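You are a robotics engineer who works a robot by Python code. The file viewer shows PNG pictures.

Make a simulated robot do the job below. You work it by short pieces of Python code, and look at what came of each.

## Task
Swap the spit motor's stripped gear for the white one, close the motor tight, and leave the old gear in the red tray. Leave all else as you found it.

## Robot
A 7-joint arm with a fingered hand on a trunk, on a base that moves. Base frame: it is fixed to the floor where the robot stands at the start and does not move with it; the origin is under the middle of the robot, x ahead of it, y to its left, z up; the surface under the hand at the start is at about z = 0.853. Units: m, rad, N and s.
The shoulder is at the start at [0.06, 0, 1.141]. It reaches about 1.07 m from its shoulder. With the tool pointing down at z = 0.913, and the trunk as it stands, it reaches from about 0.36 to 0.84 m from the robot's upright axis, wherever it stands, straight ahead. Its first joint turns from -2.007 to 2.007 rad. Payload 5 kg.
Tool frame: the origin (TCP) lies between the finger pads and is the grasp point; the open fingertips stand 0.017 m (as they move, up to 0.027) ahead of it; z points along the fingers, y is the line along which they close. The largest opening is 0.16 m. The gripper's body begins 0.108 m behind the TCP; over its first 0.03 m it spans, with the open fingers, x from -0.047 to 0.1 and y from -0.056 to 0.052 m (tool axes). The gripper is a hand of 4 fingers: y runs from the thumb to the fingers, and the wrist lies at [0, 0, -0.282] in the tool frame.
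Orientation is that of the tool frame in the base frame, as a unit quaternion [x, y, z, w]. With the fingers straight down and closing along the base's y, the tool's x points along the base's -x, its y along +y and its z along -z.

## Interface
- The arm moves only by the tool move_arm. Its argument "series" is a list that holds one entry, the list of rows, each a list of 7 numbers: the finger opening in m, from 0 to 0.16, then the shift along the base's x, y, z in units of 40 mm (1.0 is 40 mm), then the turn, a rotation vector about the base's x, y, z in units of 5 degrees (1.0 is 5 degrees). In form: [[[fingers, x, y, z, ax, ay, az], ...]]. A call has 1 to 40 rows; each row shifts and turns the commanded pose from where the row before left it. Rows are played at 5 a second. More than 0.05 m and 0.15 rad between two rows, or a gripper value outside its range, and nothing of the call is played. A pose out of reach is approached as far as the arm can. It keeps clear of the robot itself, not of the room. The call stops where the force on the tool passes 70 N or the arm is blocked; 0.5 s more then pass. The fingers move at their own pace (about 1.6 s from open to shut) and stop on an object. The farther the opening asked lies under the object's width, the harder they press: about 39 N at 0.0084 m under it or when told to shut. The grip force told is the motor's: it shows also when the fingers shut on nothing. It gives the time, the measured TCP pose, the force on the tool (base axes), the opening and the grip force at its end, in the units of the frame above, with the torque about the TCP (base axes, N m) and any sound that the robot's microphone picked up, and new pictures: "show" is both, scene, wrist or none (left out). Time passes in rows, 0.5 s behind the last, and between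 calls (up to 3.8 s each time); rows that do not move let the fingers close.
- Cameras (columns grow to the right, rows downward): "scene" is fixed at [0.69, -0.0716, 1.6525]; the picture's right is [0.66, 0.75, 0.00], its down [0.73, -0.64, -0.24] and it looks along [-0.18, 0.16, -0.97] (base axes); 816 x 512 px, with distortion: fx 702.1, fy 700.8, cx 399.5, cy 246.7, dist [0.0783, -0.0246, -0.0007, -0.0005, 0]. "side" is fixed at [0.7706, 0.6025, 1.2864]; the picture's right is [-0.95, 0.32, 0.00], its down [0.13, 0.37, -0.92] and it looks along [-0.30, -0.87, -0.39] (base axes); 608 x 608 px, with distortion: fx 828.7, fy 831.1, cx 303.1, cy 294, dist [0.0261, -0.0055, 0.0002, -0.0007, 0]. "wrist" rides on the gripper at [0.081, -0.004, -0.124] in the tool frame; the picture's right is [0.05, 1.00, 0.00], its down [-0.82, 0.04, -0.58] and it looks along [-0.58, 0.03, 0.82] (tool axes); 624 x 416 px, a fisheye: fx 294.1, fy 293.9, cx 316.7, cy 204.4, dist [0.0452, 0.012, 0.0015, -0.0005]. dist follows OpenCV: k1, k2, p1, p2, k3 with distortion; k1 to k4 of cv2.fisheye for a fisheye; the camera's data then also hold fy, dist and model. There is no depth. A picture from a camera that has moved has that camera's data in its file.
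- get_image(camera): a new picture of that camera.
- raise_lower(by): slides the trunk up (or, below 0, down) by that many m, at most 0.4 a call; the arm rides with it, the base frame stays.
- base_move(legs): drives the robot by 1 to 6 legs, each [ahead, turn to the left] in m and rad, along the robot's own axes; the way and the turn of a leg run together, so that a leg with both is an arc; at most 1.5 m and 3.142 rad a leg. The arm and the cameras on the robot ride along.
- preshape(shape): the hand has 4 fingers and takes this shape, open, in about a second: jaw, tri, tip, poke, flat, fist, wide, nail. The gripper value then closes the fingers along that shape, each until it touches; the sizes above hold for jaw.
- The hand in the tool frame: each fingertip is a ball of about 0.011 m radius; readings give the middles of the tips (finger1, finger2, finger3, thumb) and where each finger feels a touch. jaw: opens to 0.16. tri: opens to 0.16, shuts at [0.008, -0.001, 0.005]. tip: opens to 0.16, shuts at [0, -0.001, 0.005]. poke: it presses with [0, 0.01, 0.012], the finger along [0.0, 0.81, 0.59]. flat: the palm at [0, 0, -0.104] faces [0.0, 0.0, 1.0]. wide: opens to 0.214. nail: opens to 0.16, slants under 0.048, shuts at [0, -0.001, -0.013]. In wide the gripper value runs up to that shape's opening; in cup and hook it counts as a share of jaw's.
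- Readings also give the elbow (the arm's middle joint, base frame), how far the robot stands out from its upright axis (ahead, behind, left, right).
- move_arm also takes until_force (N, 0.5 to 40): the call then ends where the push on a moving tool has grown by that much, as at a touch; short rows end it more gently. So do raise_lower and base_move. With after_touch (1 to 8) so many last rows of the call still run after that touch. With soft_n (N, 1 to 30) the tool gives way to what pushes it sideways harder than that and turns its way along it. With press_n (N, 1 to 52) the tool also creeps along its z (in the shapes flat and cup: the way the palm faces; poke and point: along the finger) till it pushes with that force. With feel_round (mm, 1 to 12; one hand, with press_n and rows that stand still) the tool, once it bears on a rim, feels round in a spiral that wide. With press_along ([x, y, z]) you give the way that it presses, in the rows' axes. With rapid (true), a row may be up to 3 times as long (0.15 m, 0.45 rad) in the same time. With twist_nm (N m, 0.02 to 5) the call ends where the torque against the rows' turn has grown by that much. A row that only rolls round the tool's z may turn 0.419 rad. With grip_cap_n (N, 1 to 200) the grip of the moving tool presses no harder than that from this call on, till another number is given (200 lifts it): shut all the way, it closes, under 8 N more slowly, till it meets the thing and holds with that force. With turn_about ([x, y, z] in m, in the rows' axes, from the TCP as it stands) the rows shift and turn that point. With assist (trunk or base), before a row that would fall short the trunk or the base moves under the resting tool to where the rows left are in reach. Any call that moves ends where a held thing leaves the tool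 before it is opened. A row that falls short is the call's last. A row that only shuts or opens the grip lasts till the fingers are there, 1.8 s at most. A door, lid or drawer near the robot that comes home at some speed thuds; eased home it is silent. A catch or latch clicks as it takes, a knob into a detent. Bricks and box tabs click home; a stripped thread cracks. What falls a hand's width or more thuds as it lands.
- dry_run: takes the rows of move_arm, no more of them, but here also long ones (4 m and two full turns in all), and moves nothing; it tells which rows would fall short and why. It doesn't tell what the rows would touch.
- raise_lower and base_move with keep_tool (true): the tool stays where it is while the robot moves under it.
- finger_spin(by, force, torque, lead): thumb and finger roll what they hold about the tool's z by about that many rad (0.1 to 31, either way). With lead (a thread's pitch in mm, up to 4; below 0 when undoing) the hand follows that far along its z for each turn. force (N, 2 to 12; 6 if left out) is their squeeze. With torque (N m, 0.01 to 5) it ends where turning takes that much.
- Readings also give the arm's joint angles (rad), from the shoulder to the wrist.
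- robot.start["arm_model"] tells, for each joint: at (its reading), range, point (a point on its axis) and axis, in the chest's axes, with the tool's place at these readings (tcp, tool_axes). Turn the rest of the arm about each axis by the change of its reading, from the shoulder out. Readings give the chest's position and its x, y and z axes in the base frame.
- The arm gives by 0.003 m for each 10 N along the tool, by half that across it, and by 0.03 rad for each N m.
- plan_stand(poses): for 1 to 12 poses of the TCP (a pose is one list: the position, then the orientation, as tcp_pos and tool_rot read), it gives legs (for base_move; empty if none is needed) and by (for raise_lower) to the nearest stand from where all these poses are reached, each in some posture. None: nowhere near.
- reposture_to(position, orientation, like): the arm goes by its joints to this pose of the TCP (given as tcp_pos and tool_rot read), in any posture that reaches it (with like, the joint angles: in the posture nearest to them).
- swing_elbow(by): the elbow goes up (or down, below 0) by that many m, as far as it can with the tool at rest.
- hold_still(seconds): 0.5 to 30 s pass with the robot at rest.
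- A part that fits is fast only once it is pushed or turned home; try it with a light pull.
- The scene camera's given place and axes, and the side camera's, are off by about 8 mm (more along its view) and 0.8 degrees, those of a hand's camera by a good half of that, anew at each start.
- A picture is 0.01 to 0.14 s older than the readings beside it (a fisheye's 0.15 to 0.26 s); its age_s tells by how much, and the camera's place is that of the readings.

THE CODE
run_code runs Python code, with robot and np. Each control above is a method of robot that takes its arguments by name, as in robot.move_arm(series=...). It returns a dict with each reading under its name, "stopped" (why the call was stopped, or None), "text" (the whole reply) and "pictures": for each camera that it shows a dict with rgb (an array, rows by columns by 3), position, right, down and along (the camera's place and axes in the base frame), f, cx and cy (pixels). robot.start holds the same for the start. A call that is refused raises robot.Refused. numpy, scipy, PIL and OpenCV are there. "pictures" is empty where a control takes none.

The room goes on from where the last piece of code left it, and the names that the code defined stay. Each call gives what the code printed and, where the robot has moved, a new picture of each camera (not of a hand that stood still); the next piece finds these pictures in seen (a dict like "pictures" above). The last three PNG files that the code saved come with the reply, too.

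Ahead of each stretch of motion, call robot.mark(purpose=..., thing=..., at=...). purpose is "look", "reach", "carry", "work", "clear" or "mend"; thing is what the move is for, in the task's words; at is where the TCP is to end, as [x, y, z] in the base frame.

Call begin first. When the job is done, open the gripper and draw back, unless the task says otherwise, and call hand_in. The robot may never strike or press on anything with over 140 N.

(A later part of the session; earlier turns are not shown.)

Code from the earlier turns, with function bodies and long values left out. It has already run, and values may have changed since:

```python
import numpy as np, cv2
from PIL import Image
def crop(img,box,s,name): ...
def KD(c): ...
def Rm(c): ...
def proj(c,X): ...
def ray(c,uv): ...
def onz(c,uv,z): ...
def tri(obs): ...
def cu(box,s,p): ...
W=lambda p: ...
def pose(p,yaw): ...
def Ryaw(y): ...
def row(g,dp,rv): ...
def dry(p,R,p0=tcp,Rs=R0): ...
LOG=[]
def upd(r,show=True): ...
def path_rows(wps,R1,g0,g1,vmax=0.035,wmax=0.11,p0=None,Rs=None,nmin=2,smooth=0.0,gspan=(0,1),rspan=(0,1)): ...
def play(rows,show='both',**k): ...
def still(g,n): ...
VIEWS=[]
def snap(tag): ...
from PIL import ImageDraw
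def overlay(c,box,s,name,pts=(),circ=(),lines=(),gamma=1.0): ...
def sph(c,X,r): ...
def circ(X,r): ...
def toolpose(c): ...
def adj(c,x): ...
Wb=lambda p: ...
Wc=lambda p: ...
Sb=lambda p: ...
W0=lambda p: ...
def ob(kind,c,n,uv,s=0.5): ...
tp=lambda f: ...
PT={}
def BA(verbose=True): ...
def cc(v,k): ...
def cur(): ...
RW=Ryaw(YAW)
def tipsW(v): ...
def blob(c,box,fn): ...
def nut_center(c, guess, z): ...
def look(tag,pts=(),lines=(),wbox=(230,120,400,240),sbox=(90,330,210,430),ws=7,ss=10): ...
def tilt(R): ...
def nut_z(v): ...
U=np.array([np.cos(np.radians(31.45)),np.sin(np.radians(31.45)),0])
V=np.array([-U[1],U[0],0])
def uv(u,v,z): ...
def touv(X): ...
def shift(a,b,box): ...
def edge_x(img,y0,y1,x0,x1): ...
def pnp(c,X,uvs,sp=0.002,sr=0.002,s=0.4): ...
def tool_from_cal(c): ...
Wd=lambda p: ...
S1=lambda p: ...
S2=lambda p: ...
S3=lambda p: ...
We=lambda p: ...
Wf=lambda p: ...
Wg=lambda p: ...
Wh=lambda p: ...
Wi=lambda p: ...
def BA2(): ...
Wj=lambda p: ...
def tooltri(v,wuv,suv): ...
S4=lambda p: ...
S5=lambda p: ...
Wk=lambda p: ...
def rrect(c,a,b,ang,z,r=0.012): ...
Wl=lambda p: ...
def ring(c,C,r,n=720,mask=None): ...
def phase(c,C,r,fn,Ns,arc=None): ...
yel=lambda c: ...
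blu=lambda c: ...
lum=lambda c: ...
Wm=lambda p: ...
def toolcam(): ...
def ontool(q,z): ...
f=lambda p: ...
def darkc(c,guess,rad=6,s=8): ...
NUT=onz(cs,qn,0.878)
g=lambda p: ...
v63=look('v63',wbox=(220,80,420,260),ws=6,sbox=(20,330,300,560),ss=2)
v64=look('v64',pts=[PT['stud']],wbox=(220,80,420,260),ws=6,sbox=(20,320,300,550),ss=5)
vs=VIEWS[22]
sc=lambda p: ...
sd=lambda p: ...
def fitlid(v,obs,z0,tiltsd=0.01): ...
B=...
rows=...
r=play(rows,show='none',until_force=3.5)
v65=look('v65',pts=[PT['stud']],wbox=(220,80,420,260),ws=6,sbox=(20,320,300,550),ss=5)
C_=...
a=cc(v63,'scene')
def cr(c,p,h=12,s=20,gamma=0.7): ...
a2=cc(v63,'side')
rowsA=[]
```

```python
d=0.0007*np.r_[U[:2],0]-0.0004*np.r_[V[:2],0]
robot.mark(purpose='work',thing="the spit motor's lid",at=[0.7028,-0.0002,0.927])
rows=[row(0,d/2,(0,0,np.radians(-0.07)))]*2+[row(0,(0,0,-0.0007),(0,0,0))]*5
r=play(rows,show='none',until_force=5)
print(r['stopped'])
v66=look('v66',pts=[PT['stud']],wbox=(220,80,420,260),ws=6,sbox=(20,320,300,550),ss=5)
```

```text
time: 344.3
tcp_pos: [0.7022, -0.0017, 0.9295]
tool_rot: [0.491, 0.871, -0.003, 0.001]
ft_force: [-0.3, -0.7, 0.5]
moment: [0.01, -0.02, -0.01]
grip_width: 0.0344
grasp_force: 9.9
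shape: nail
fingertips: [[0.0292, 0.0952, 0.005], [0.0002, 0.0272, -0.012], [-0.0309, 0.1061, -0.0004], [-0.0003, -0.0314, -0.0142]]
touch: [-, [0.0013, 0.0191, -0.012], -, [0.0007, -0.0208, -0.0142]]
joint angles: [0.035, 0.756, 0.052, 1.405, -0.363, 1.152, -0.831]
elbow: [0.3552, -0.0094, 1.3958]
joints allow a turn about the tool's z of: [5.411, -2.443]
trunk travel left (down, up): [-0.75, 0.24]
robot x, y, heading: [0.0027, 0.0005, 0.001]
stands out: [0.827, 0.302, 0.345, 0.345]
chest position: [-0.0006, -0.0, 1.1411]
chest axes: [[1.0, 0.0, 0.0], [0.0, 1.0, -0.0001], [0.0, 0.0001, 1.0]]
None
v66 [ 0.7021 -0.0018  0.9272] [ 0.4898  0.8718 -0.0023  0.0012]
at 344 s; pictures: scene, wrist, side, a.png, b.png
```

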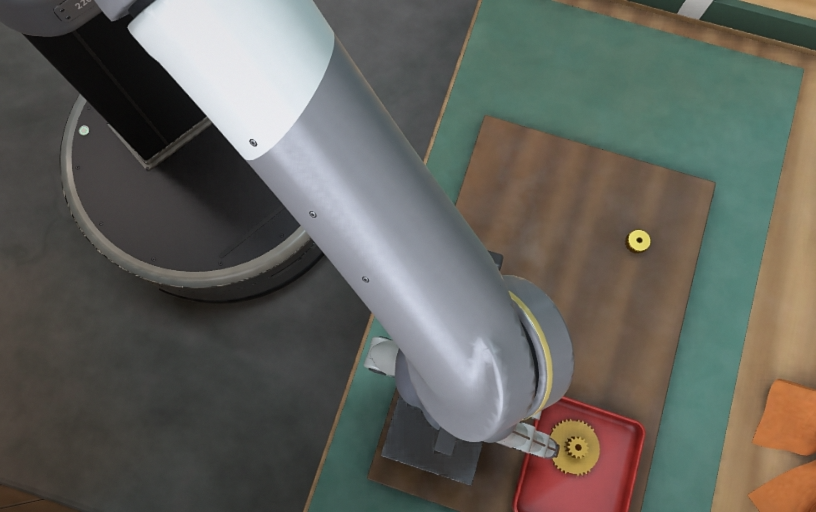

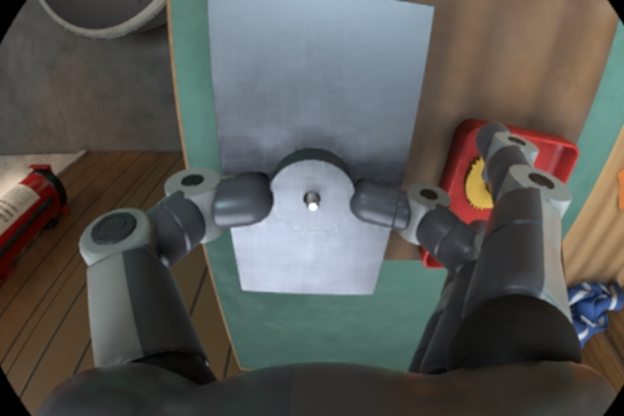

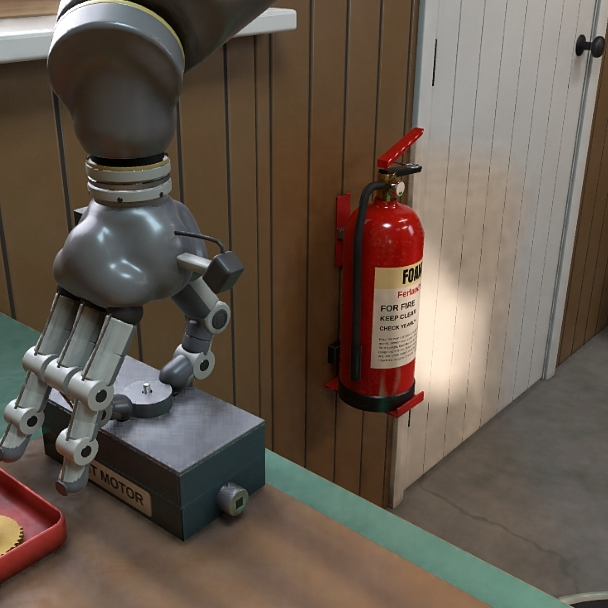

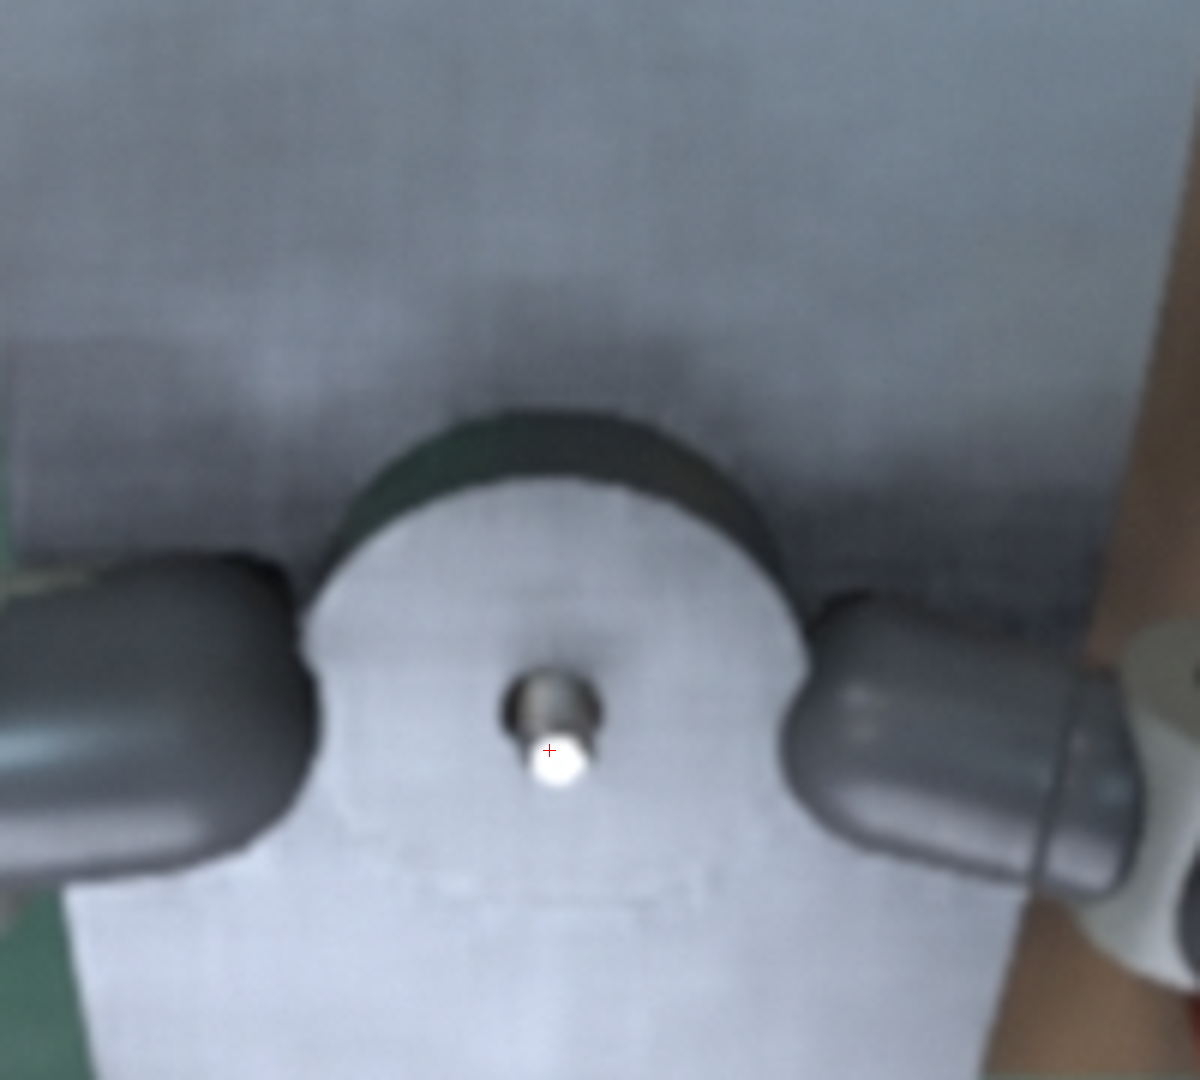

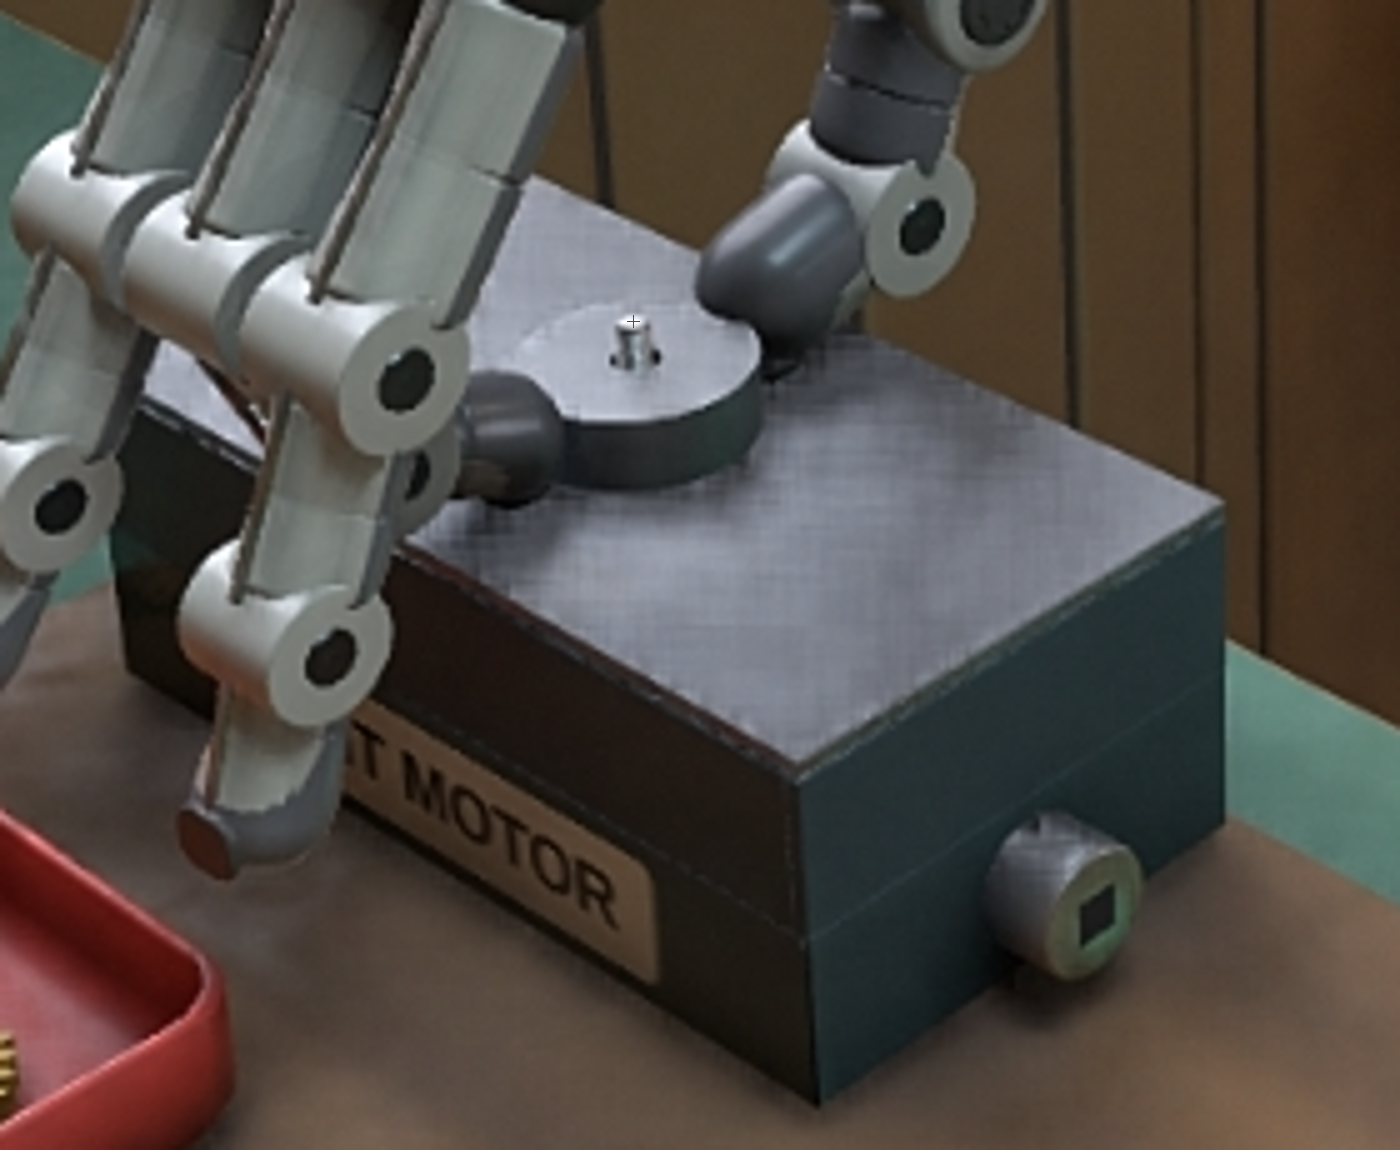

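```python
for i,r_ in enumerate(LOG[:16]):
    t=r_['text'].split('\n')
    keep=[l for l in t if not l.startswith(('joint angles','elbow','trunk','robot x','stands','chest','joints allow'))]
    print(i,' | '.join(keep)); print()
print([(i,vv['tag'],np.round(vv['p'],4).tolist()) for i,vv in enumerate(VIEWS)][:15])
```

```text
0 time: 0.9 | tcp_pos: [0.4997, 0.2145, 1.0648] | tool_rot: [0.0, 1.0, 0.0, 0.0] | ft_force: [0.1, 0.1, 0.1] | moment: [0.0, -0.01, 0.01] | grip_width: 0.1599 | grasp_force: 0.1 | shape: tip | fingertips: [[0.0301, 0.1247, -0.0142], [-0.0005, 0.0896, 0.0068], [-0.0298, 0.124, -0.0136], [-0.0001, -0.0934, 0.0035]]

1 time: 4.0 | tcp_pos: [0.6974, -0.0092, 1.0038] | tool_rot: [0.488, 0.873, 0.001, -0.002] | ft_force: [-0.3, -0.4, 0.6] | moment: [0.02, 0.01, 0.0] | grip_width: 0.0484 | grasp_force: 0.0 | shape: tip | fingertips: [[0.0292, 0.1252, -0.0143], [-0.0001, 0.0342, 0.0058], [-0.0302, 0.1251, -0.0145], [0.0002, -0.0363, 0.0041]]

2 time: 4.6 | tcp_pos: [0.6968, -0.0098, 1.0049] | tool_rot: [0.488, 0.873, -0.001, -0.001] | ft_force: [0.2, 0.1, -0.2] | mean force: [0.01, -0.19, -0.06] | moment: [0.0, -0.01, 0.02] | grip_width: 0.0499 | grasp_force: 0.0 | shape: tip | fingertips: [[0.0292, 0.1252, -0.0143], [0.0, 0.0353, 0.0076], [-0.0302, 0.1251, -0.0145], [-0.0012, -0.0381, 0.0038]]

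3 time: 7.2 | tcp_pos: [0.703, -0.0004, 0.958] | tool_rot: [0.489, 0.872, 0.0, -0.001] | ft_force: [0.4, 0.5, 0.5] | mean force: [0.06, -0.12, 0.32] | moment: [-0.03, 0.01, -0.01] | grip_width: 0.0389 | grasp_force: 0.1 | shape: tip | fingertips: [[0.0292, 0.1252, -0.0143], [0.0011, 0.0288, 0.0058], [-0.0302, 0.1251, -0.0145], [-0.0004, -0.0321, 0.0042]]

4 time: 7.8 | tcp_pos: [0.703, -0.0004, 0.9581] | tool_rot: [0.488, 0.873, 0.0, -0.001] | ft_force: [0.0, 0.2, 0.5] | mean force: [-0.1, -0.44, 0.22] | moment: [-0.03, -0.02, -0.01] | grip_width: 0.0389 | grasp_force: 0.1 | shape: tip | fingertips: [[0.0292, 0.1252, -0.0143], [0.0011, 0.0288, 0.0058], [-0.0302, 0.1251, -0.0145], [-0.0004, -0.0321, 0.0042]]

5 time: 10.0 | tcp_pos: [0.7007, -0.002, 0.9585] | tool_rot: [0.489, 0.872, 0.001, 0.0] | ft_force: [1.4, 0.2, -0.3] | mean force: [0.88, 0.65, -0.34] | moment: [0.05, -0.06, 0.0] | grip_width: 0.0234 | grasp_force: 6.1 | shape: tip | fingertips: [[0.0305, 0.1001, 0.0023], [-0.0007, 0.0215, 0.0059], [-0.0302, 0.1001, 0.0021], [0.0002, -0.0243, 0.004]] | touch: [-, [0.0001, 0.0167, 0.0131], -, [0.0003, -0.0134, 0.0051]]

6 time: 52.1 | tcp_pos: [0.7007, -0.0002, 0.9598] | tool_rot: [0.498, 0.867, 0.019, 0.013] | ft_force: [0.3, 0.3, -1.1] | mean force: [0.23, -0.22, 0.01] | moment: [0.04, -0.02, -0.01] | grip_width: 0.0317 | grasp_force: 0.1 | shape: tip | fingertips: [[0.0304, 0.1218, -0.0126], [-0.0002, 0.0256, 0.0067], [-0.0299, 0.1237, -0.0132], [0.0003, -0.0291, 0.0045]] | fingers rolled: -6.283 | strokes: 5

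7 time: 52.9 | tcp_pos: [0.7011, -0.0003, 0.9602] | tool_rot: [0.49, 0.872, 0.001, 0.001] | ft_force: [-0.4, 0.1, -0.2] | moment: [-0.03, 0.02, 0.0] | grip_width: 0.0318 | grasp_force: 0.1 | shape: tip | fingertips: [[0.0304, 0.1218, -0.0126], [-0.0002, 0.0256, 0.0067], [-0.0307, 0.1222, -0.0125], [0.0003, -0.0291, 0.0045]]

8 time: 114.2 | tcp_pos: [0.7012, 0.0004, 0.9629] | tool_rot: [0.487, 0.873, 0.0, -0.008] | ft_force: [-0.1, 0.4, -0.8] | mean force: [0.32, 0.47, 4.62] | moment: [-0.02, 0.0, -0.02] | grip_width: 0.0318 | grasp_force: 0.1 | shape: tip | fingertips: [[0.0302, 0.1233, -0.0134], [0.0003, 0.0271, 0.0062], [-0.0299, 0.1232, -0.0136], [0.0005, -0.0294, 0.005]] | fingers rolled: -12.566 | strokes: 6

9 time: 115.0 | tcp_pos: [0.7011, -0.0022, 0.9606] | tool_rot: [0.49, 0.872, 0.003, -0.002] | ft_force: [-0.2, 0.1, -0.9] | moment: [0.01, 0.0, 0.03] | grip_width: 0.0318 | grasp_force: 0.0 | shape: tip | fingertips: [[0.0302, 0.1233, -0.0134], [0.0003, 0.0271, 0.0062], [-0.0299, 0.1232, -0.0136], [0.0005, -0.0294, 0.005]]

10 time: 149.1 | tcp_pos: [0.7005, -0.0025, 0.9663] | tool_rot: [-0.514, 0.858, 0.003, 0.0] | ft_force: [0.4, 0.1, -0.1] | moment: [-0.04, -0.03, 0.01] | grip_width: 0.0229 | grasp_force: 6.1 | shape: tip | fingertips: [[0.0299, 0.0999, 0.003], [-0.0003, 0.021, 0.0057], [-0.0296, 0.0952, 0.005], [0.0002, -0.0233, 0.0041]] | touch: [-, [0.0012, 0.0133, 0.0057], -, [-0.0013, -0.0129, 0.0045]] | fingers rolled: -8.378 | strokes: 4 | stopped: it has come off its thread and is still held

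11 time: 155.6 | tcp_pos: [0.7241, 0.2694, 0.8952] | tool_rot: [0.489, 0.872, 0.001, -0.001] | ft_force: [0.3, 0.2, 0.2] | moment: [0.0, -0.01, 0.02] | grip_width: 0.0229 | grasp_force: 6.0 | shape: tip | fingertips: [[0.0299, 0.0999, 0.003], [-0.0003, 0.021, 0.0057], [-0.0296, 0.0952, 0.005], [0.0002, -0.0233, 0.0041]] | touch: [-, [0.0016, 0.0132, 0.0055], -, [-0.0008, -0.0134, 0.004]]

12 time: 157.9 | tcp_pos: [0.7235, 0.2696, 0.8833] | tool_rot: [0.489, 0.872, 0.001, -0.001] | ft_force: [0.0, 0.7, 0.9] | moment: [-0.03, 0.0, 0.02] | grip_width: 0.0229 | grasp_force: 6.4 | shape: tip | fingertips: [[0.0299, 0.0999, 0.003], [-0.0003, 0.021, 0.0057], [-0.0296, 0.0952, 0.005], [0.0002, -0.0233, 0.0041]] | touch: [-, [0.0005, 0.0127, 0.0059], -, [-0.0015, -0.015, 0.0063]] | stopped in row 9: the force on the tool changed by as much as was asked; the commanded pose now lies on the row's line, as far along as the tool got

13 time: 160.0 | tcp_pos: [0.7234, 0.2691, 0.9087] | tool_rot: [0.489, 0.872, 0.002, 0.0] | ft_force: [0.0, -0.5, 0.9] | moment: [-0.03, 0.04, -0.01] | grip_width: 0.055 | grasp_force: 0.1 | shape: tip | fingertips: [[0.0301, 0.1235, -0.014], [-0.0002, 0.0379, 0.0059], [-0.03, 0.1238, -0.0142], [0.0, -0.0398, 0.0042]]

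14 time: 163.0 | tcp_pos: [0.6992, -0.0008, 0.9874] | tool_rot: [0.488, 0.873, 0.001, 0.0] | ft_force: [-0.1, -1.2, 0.1] | moment: [-0.02, 0.04, 0.02] | grip_width: 0.1577 | grasp_force: 0.0 | shape: tip | fingertips: [[0.0302, 0.1253, -0.0155], [0.0, 0.09, 0.0057], [-0.0303, 0.1235, -0.013], [0.0, -0.0915, 0.0039]]

15 time: 163.9 | tcp_pos: [0.6994, -0.0005, 0.9872] | tool_rot: [0.488, 0.873, 0.0, -0.001] | ft_force: [0.6, -0.2, 0.1] | moment: [0.0, -0.04, -0.03] | grip_width: 0.1588 | grasp_force: 0.1 | shape: jaw | fingertips: [[0.0299, 0.0929, 0.0059], [0.0, 0.09, 0.0057], [-0.0296, 0.0916, 0.0064], [-0.0001, -0.0934, 0.0044]]

[(0, 'start', [0.4997, 0.2145, 1.0648]), (1, 'over nut', [0.6968, -0.0098, 1.0049]), (2, 'at nut', [0.7026, 0.0002, 0.9576]), (3, 'at nut settled', [0.7025, 0.0001, 0.9577]), (4, 'pinch nut', [0.6994, -0.0027, 0.958]), (5, 'spin1', [0.6998, -0.0017, 0.9584]), (6, 'spin2', [0.6997, -0.0, 0.9629]), (7, 'spin3', [0.6982, -0.0015, 0.9655]), (8, 'nut over board', [0.7229, 0.2682, 0.8937]), (9, 'nut down', [0.7223, 0.2693, 0.8832]), (10, 'nut released', [0.7237, 0.2686, 0.9077]), (11, 'over lid', [0.6989, -0.0019, 0.9865]), (12, 'lid gripped', [0.7006, -0.0012, 0.9183]), (13, 'lid lifted', [0.7004, -0.0037, 0.9204]), (14, 'lid pull', [0.7015, -0.0016, 0.9249])]
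at 344 s; pictures: none, as the robot has not moved
```

```python
p0=np.array([0.7021,-0.0017,0.9283])
robot.mark(purpose='clear',thing="the spit motor's lid",at=[0.7021,-0.0017,0.957])
r=play([row(0.047,(0,0,0.0003),(0,0,0)),row(0.047,(0,0,0.001),(0,0,0)),row(0.047,(0,0,0.004),(0,0,0)),row(0.047,(0,0,0.011),(0,0,0)),row(0.047,(0,0,0.012),(0,0,0))],show='none')
v67=snap('v67')
p0=p0+[0,0,0.0283]
NP=np.array([0.7220,0.2690])
tgt=np.r_[NP+RW.apply([0,0.001,0])[:2],0.922]
robot.mark(purpose='reach',thing="the spit motor's brass nut",at=[float(tgt[0]),float(tgt[1]),0.8845])
rows=path_rows([[p0[0]+0.002,p0[1]+0.02,0.972],[0.718,0.21,0.96],tgt],RW,0.047,0.047,vmax=0.032,wmax=0.1,p0=p0,smooth=0.03)
print(len(rows))
r=play(rows,show='none')
r=upd(robot.preshape(shape='tip'),False)
v68=look('v68',pts=[NUT],wbox=(220,80,420,260),ws=6,sbox=(20,320,300,550),ss=5)
```

```text
time: 346.3
tcp_pos: [0.7024, 0.0004, 0.9544]
tool_rot: [0.49, 0.872, -0.002, 0.001]
ft_force: [0.3, 0.7, 0.0]
moment: [0.0, -0.02, -0.01]
grip_width: 0.0491
grasp_force: 0.0
shape: nail
fingertips: [[0.03, 0.1242, -0.0151], [0.0005, 0.0351, -0.0112], [-0.0307, 0.1233, -0.0149], [0.0001, -0.0358, -0.0143]]
joint angles: [0.033, 0.723, 0.051, 1.388, -0.379, 1.211, -0.85]
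elbow: [0.3449, -0.0082, 1.4039]
joints allow a turn about the tool's z of: [5.411, -2.443]
trunk travel left (down, up): [-0.75, 0.24]
robot x, y, heading: [0.0027, 0.0005, 0.001]
stands out: [0.843, 0.302, 0.345, 0.345]
chest position: [-0.0006, -0.0, 1.141]
chest axes: [[1.0, 0.0, 0.0001], [0.0, 1.0, -0.0001], [-0.0001, 0.0001, 1.0]]
12
time: 349.1
tcp_pos: [0.7232, 0.2714, 0.9196]
tool_rot: [0.49, 0.872, 0.0, 0.001]
ft_force: [-0.3, -0.9, -0.4]
moment: [-0.05, 0.01, 0.01]
grip_width: 0.0491
grasp_force: 0.0
shape: nail
fingertips: [[0.03, 0.1242, -0.0151], [0.0005, 0.0351, -0.0112], [-0.0307, 0.1233, -0.0149], [0.0001, -0.0358, -0.0143]]
joint angles: [-0.356, 0.967, 0.065, 1.031, -0.442, 1.351, -0.506]
elbow: [0.3786, 0.1207, 1.3292]
joints allow a turn about the tool's z of: [4.712, -2.618]
trunk travel left (down, up): [-0.75, 0.24]
robot x, y, heading: [0.0027, 0.0005, 0.001]
stands out: [0.862, 0.302, 0.378, 0.345]
chest position: [-0.0005, 0.0001, 1.141]
chest axes: [[1.0, 0.0, -0.0001], [0.0, 1.0, -0.0002], [0.0001, 0.0002, 1.0]]
v68 [0.7213 0.2689 0.9195] [ 0.4911  0.8711  0.0008 -0.0025]
at 350 s; pictures: scene, wrist, side, a.png, b.png
```

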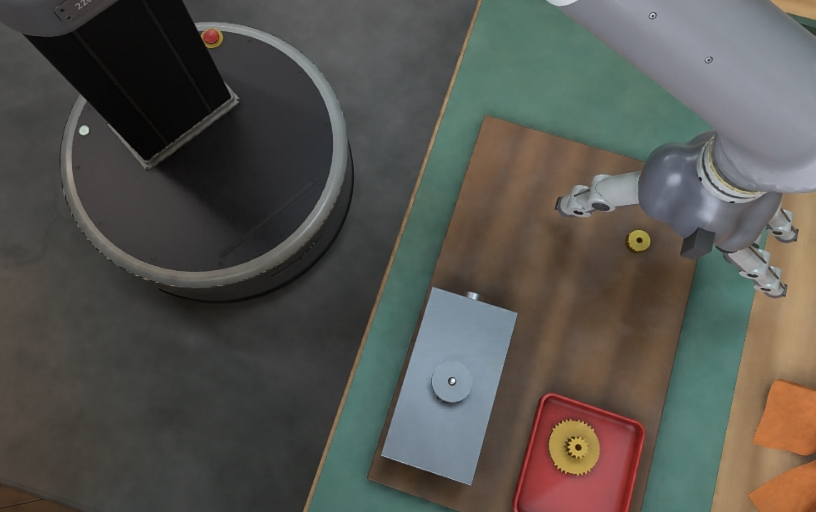

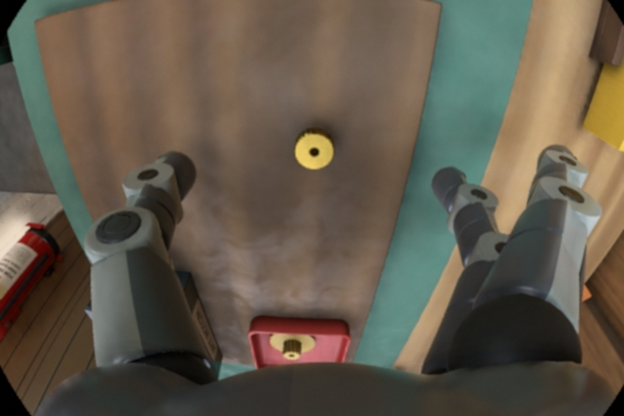

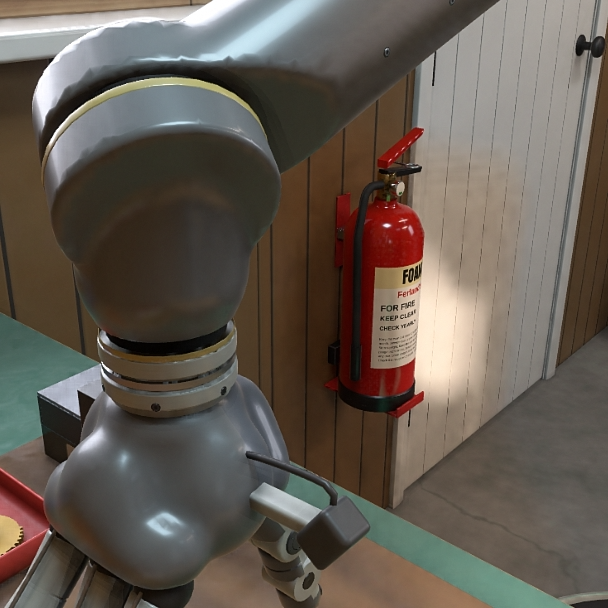

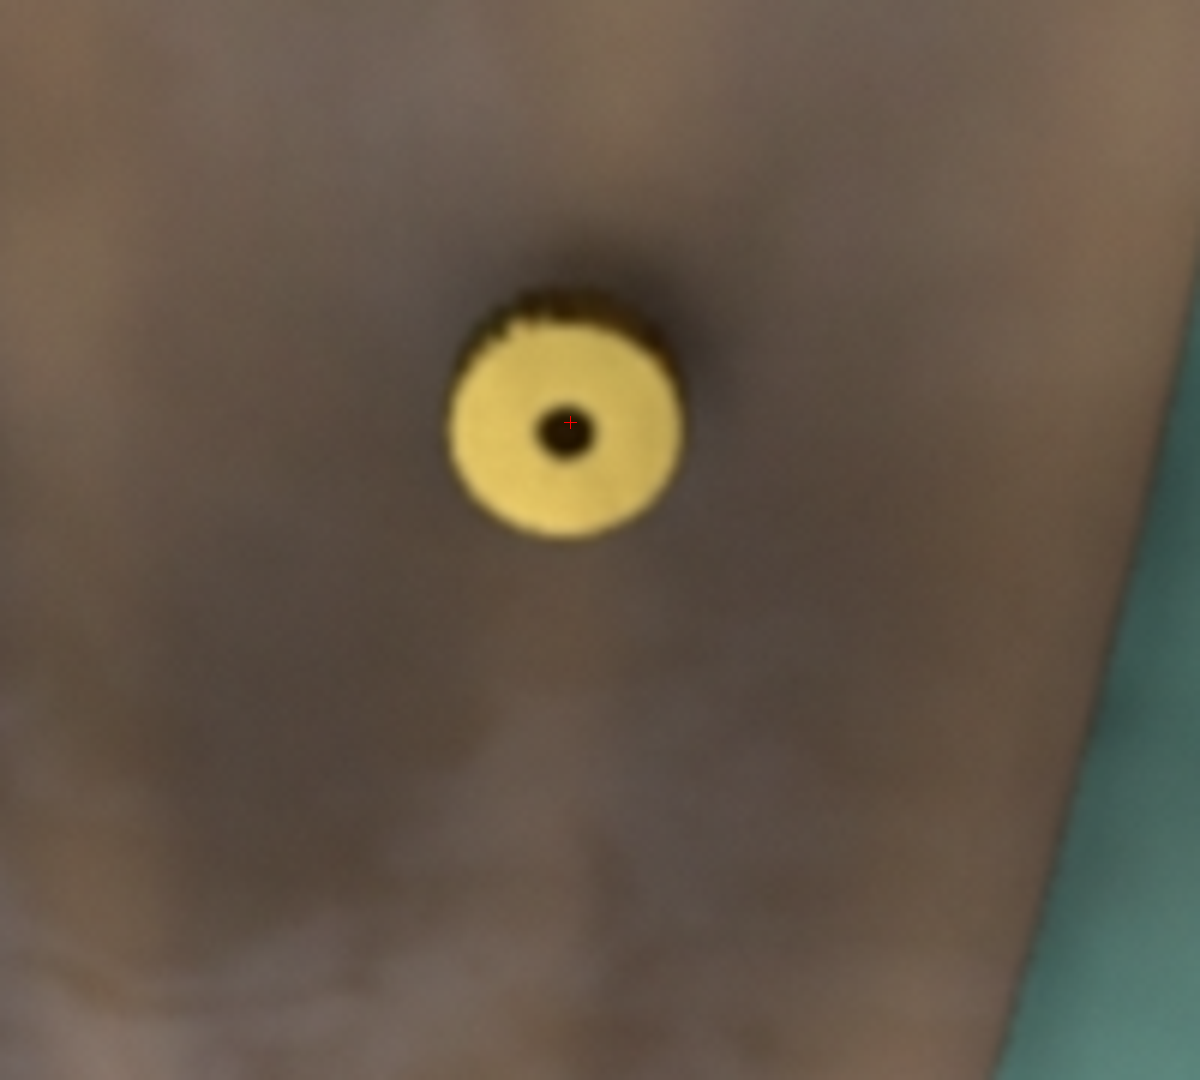

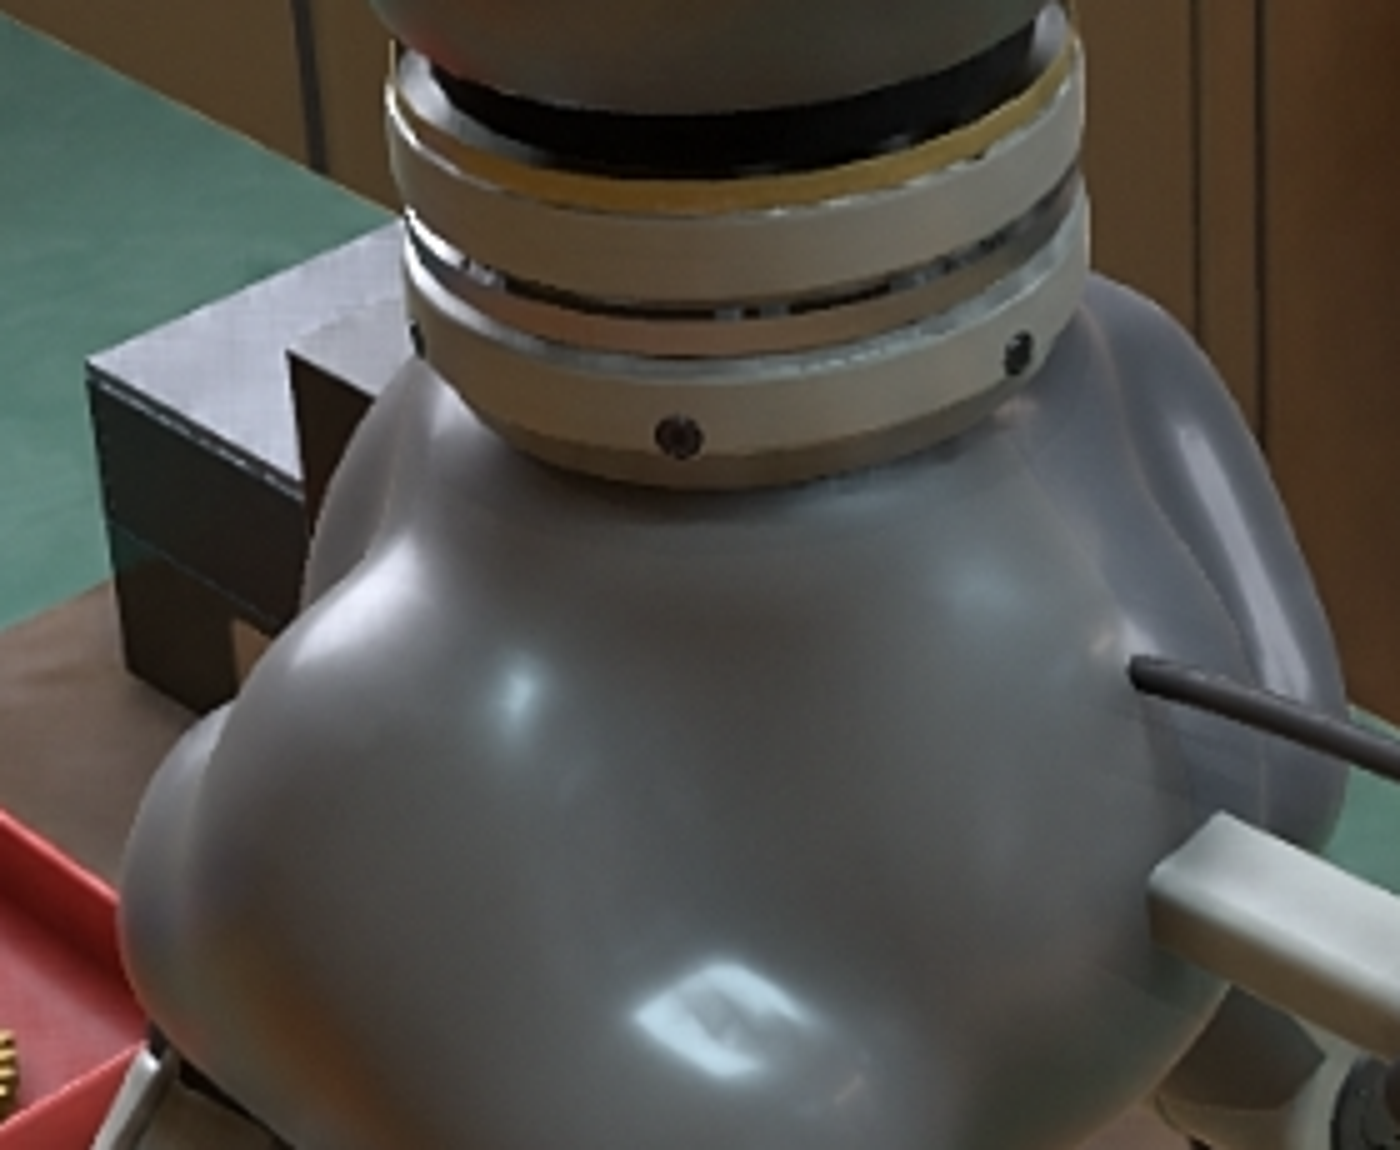

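```python
q=darkc(cc(v68,'wrist'),cu((220,80),6,(566,432)),9); h=ontool(q,0.0415); print(h)
d=v68['R'].apply([h[0],h[1]+0.001,0]); d[2]=-0.0265; print(d)
w=np.array([1,1.5,1.5,1.5,1.5,1.5,1.2,1]); w=w/w.sum()
r=play([row(0.035,d*k,(0,0,0)) for k in w]+still(0.035,1),show='none')
v69=look('v69',pts=[NUT],wbox=(220,100,420,280),ws=6,sbox=(20,320,300,550),ss=2)
q=darkc(cc(v69,'wrist'),proj(cc(v69,'wrist'),NUT)[0],10); print(q,[ontool(q,z) for z in (0.014,0.015,0.016)])
overlay(cc(VIEWS[9],'wrist'),(220,100,420,280),6,'c.png')
```

```text
[-0.0011  0.0001  0.0415]
[ 0.0015 -0.0004 -0.0265]
time: 352.3
tcp_pos: [0.7251, 0.2705, 0.894]
tool_rot: [0.491, 0.871, 0.0, -0.004]
ft_force: [-0.2, 0.4, 0.6]
moment: [0.01, 0.02, 0.0]
grip_width: 0.04
grasp_force: 0.3
shape: tip
fingertips: [[0.03, 0.1242, -0.0151], [0.0, 0.0268, 0.006], [-0.0307, 0.1233, -0.0149], [-0.0003, -0.0367, 0.0035]]
joint angles: [-0.347, 1.009, 0.07, 1.019, -0.429, 1.318, -0.501]
elbow: [0.3845, 0.1237, 1.3166]
joints allow a turn about the tool's z of: [4.363, -2.618]
trunk travel left (down, up): [-0.75, 0.24]
robot x, y, heading: [0.0027, 0.0005, 0.001]
stands out: [0.866, 0.302, 0.377, 0.345]
chest position: [-0.0004, 0.0001, 1.141]
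chest axes: [[1.0, 0.0, -0.0001], [0.0, 1.0, -0.0002], [0.0001, 0.0002, 1.0]]
v69 [0.7239 0.2698 0.8926] [ 0.491   0.8712 -0.0003 -0.0029]
[310.7893 167.9113] [array([ 0.0016, -0.0016,  0.014 ]), array([ 0.001 , -0.0016,  0.015 ]), array([ 0.0005, -0.0016,  0.016 ])]
at 352 s; pictures: scene, wrist, side, a.png, b.png, c.png
```

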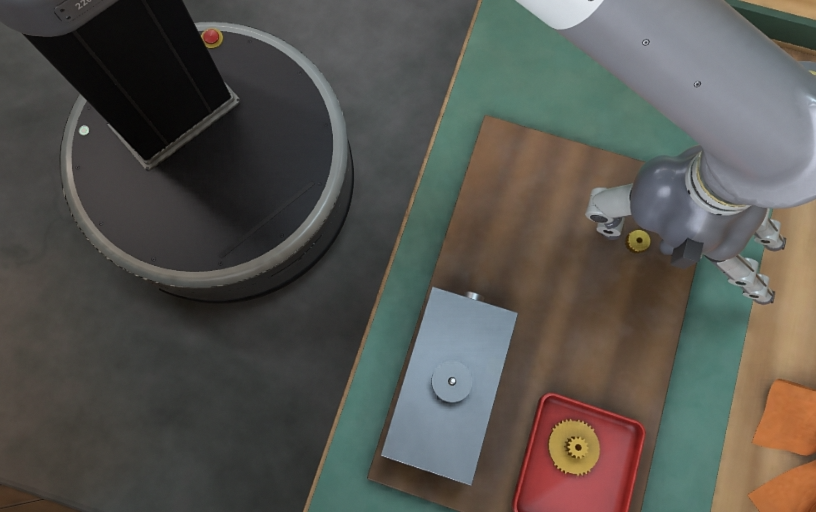

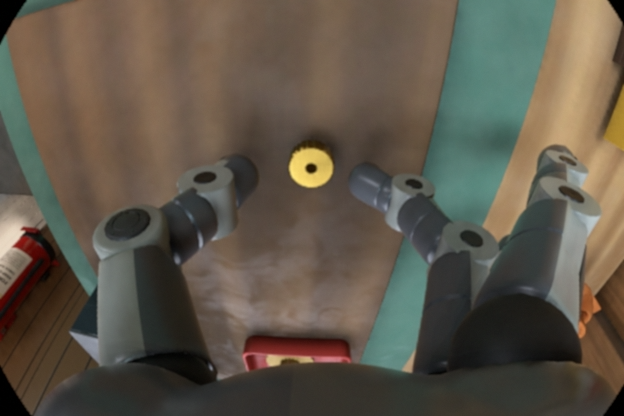

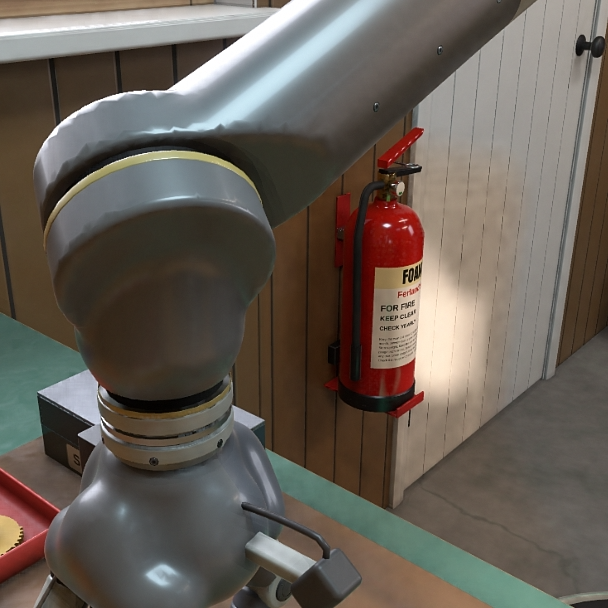

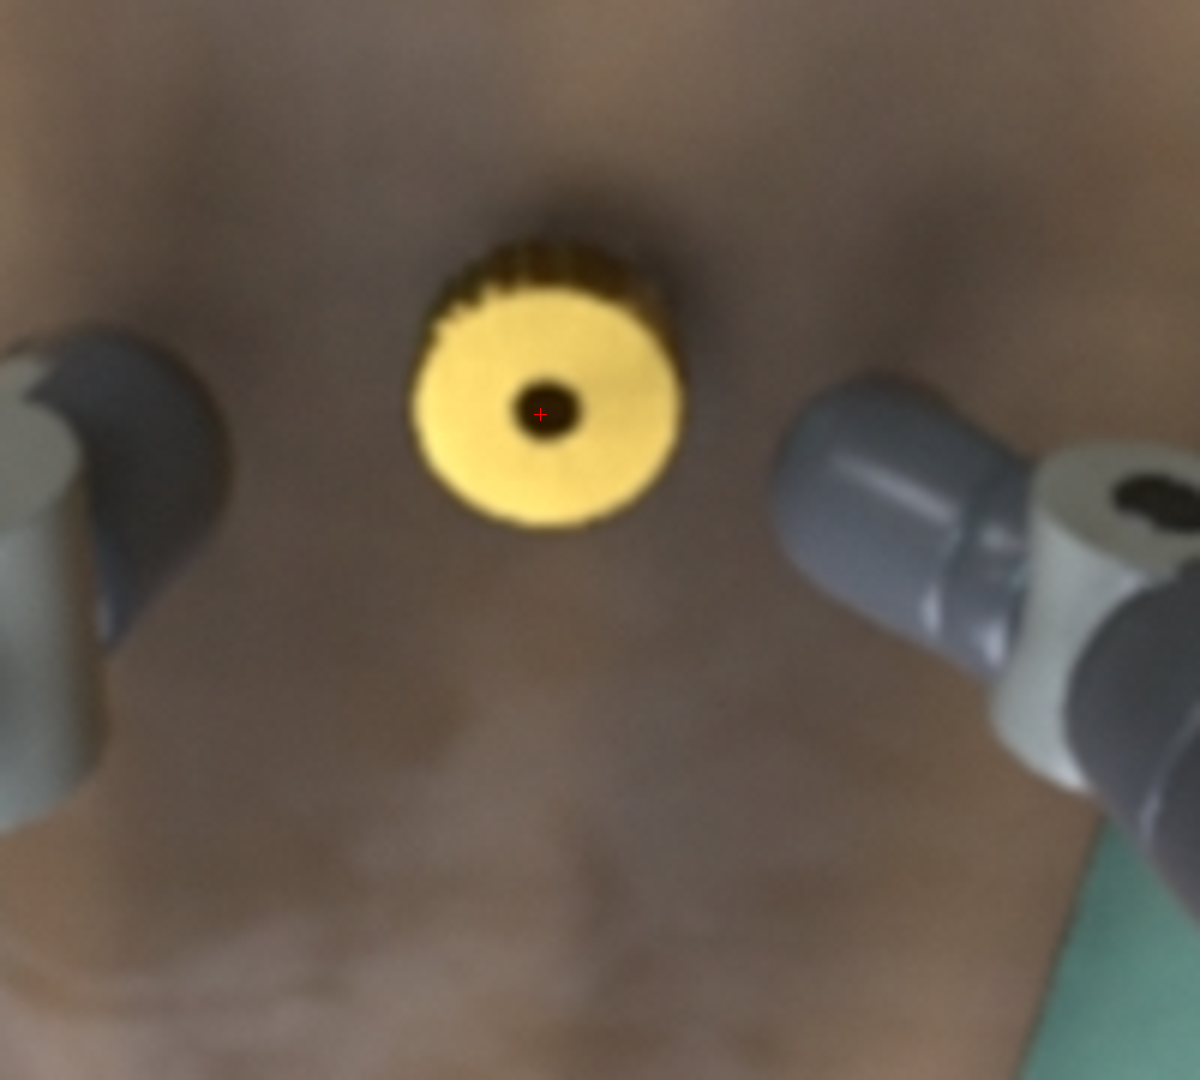

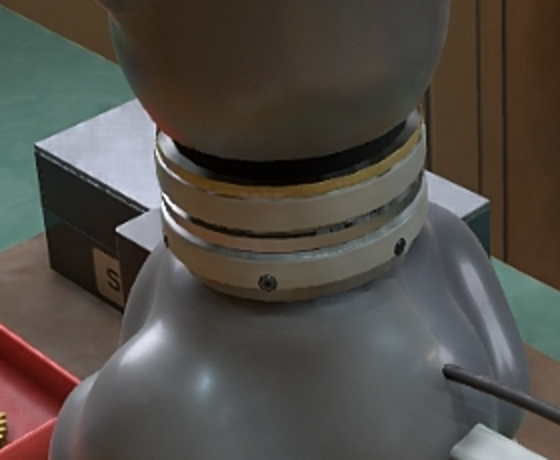

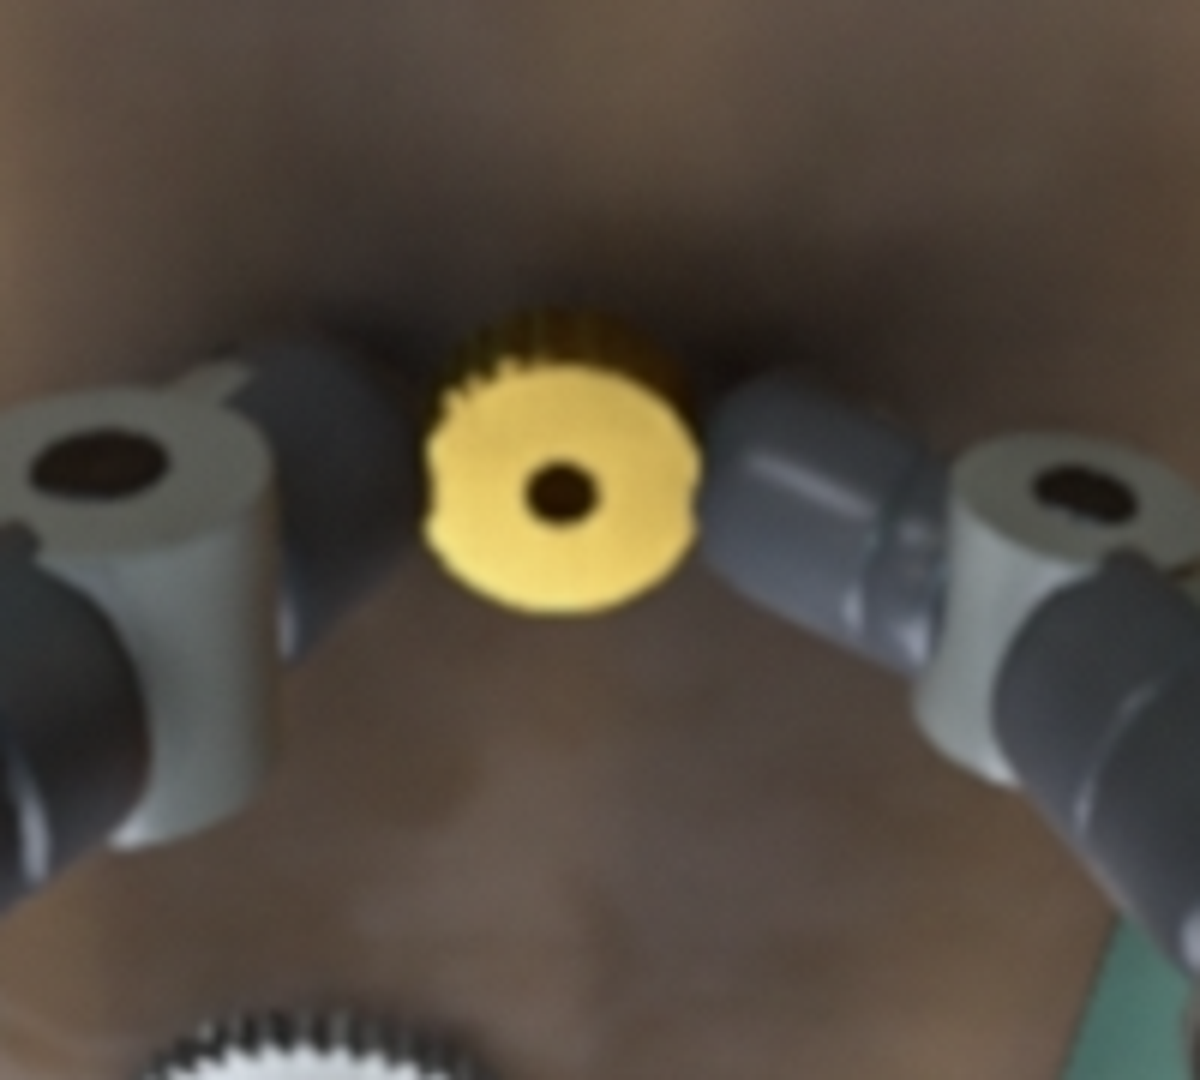

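```python
print(ontool(Wj((561,493)),0.005))
d=v69['R'].apply([0.0017,-0.001,0])
rows=[row(0.035,(d[0]/2,d[1]/2,-0.002),(0,0,0))]*2+[row(0.035,(0,0,-0.0012),(0,0,0))]*8
r=play(rows,show='none',until_force=2.5); print(r['stopped'])
v70=look('v70',pts=[NUT],wbox=(220,100,420,280),ws=6,sbox=(20,320,300,550),ss=2)
q=darkc(cc(v70,'wrist'),proj(cc(v70,'wrist'),NUT)[0],10); print(q,[ontool(q,z) for z in (0.005,0.006,0.007)])
```

```text
[-0.0019 -0.0001  0.005 ]
time: 354.8
tcp_pos: [0.724, 0.271, 0.8823]
tool_rot: [0.49, 0.872, 0.0, -0.003]
ft_force: [0.1, -0.5, 1.8]
moment: [-0.01, -0.03, 0.0]
grip_width: 0.0368
grasp_force: 0.1
shape: tip
fingertips: [[0.03, 0.1242, -0.0151], [0.0, 0.0268, 0.006], [-0.0295, 0.125, -0.0158], [0.0001, -0.031, 0.0036]]
touch: [-, [-0.006, 0.0258, 0.0178], -, -]
joint angles: [-0.349, 1.019, 0.072, 1.03, -0.422, 1.293, -0.489]
elbow: [0.3876, 0.1218, 1.3122]
joints allow a turn about the tool's z of: [4.363, -2.793]
trunk travel left (down, up): [-0.75, 0.24]
robot x, y, heading: [0.0027, 0.0005, 0.001]
stands out: [0.865, 0.302, 0.378, 0.345]
chest position: [-0.0005, 0.0001, 1.141]
chest axes: [[1.0, 0.0, -0.0001], [0.0, 1.0, -0.0001], [0.0001, 0.0001, 1.0]]
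stopped in row 10: the force on the tool changed by as much as was asked; the commanded pose now lies on the row's line, as far along as the tool got
stopped in row 10: the force on the tool changed by as much as was asked; the commanded pose now lies on the row's line, as far along as the tool got
v70 [0.723  0.2707 0.8832] [ 0.4922  0.8705  0.0004 -0.0027]
[311.5242 179.9233] [array([-0.0008, -0.001 ,  0.005 ]), array([-0.0014, -0.001 ,  0.006 ]), array([-0.002, -0.001,  0.007])]
at 355 s; pictures: scene, wrist, side, a.png, b.png
```

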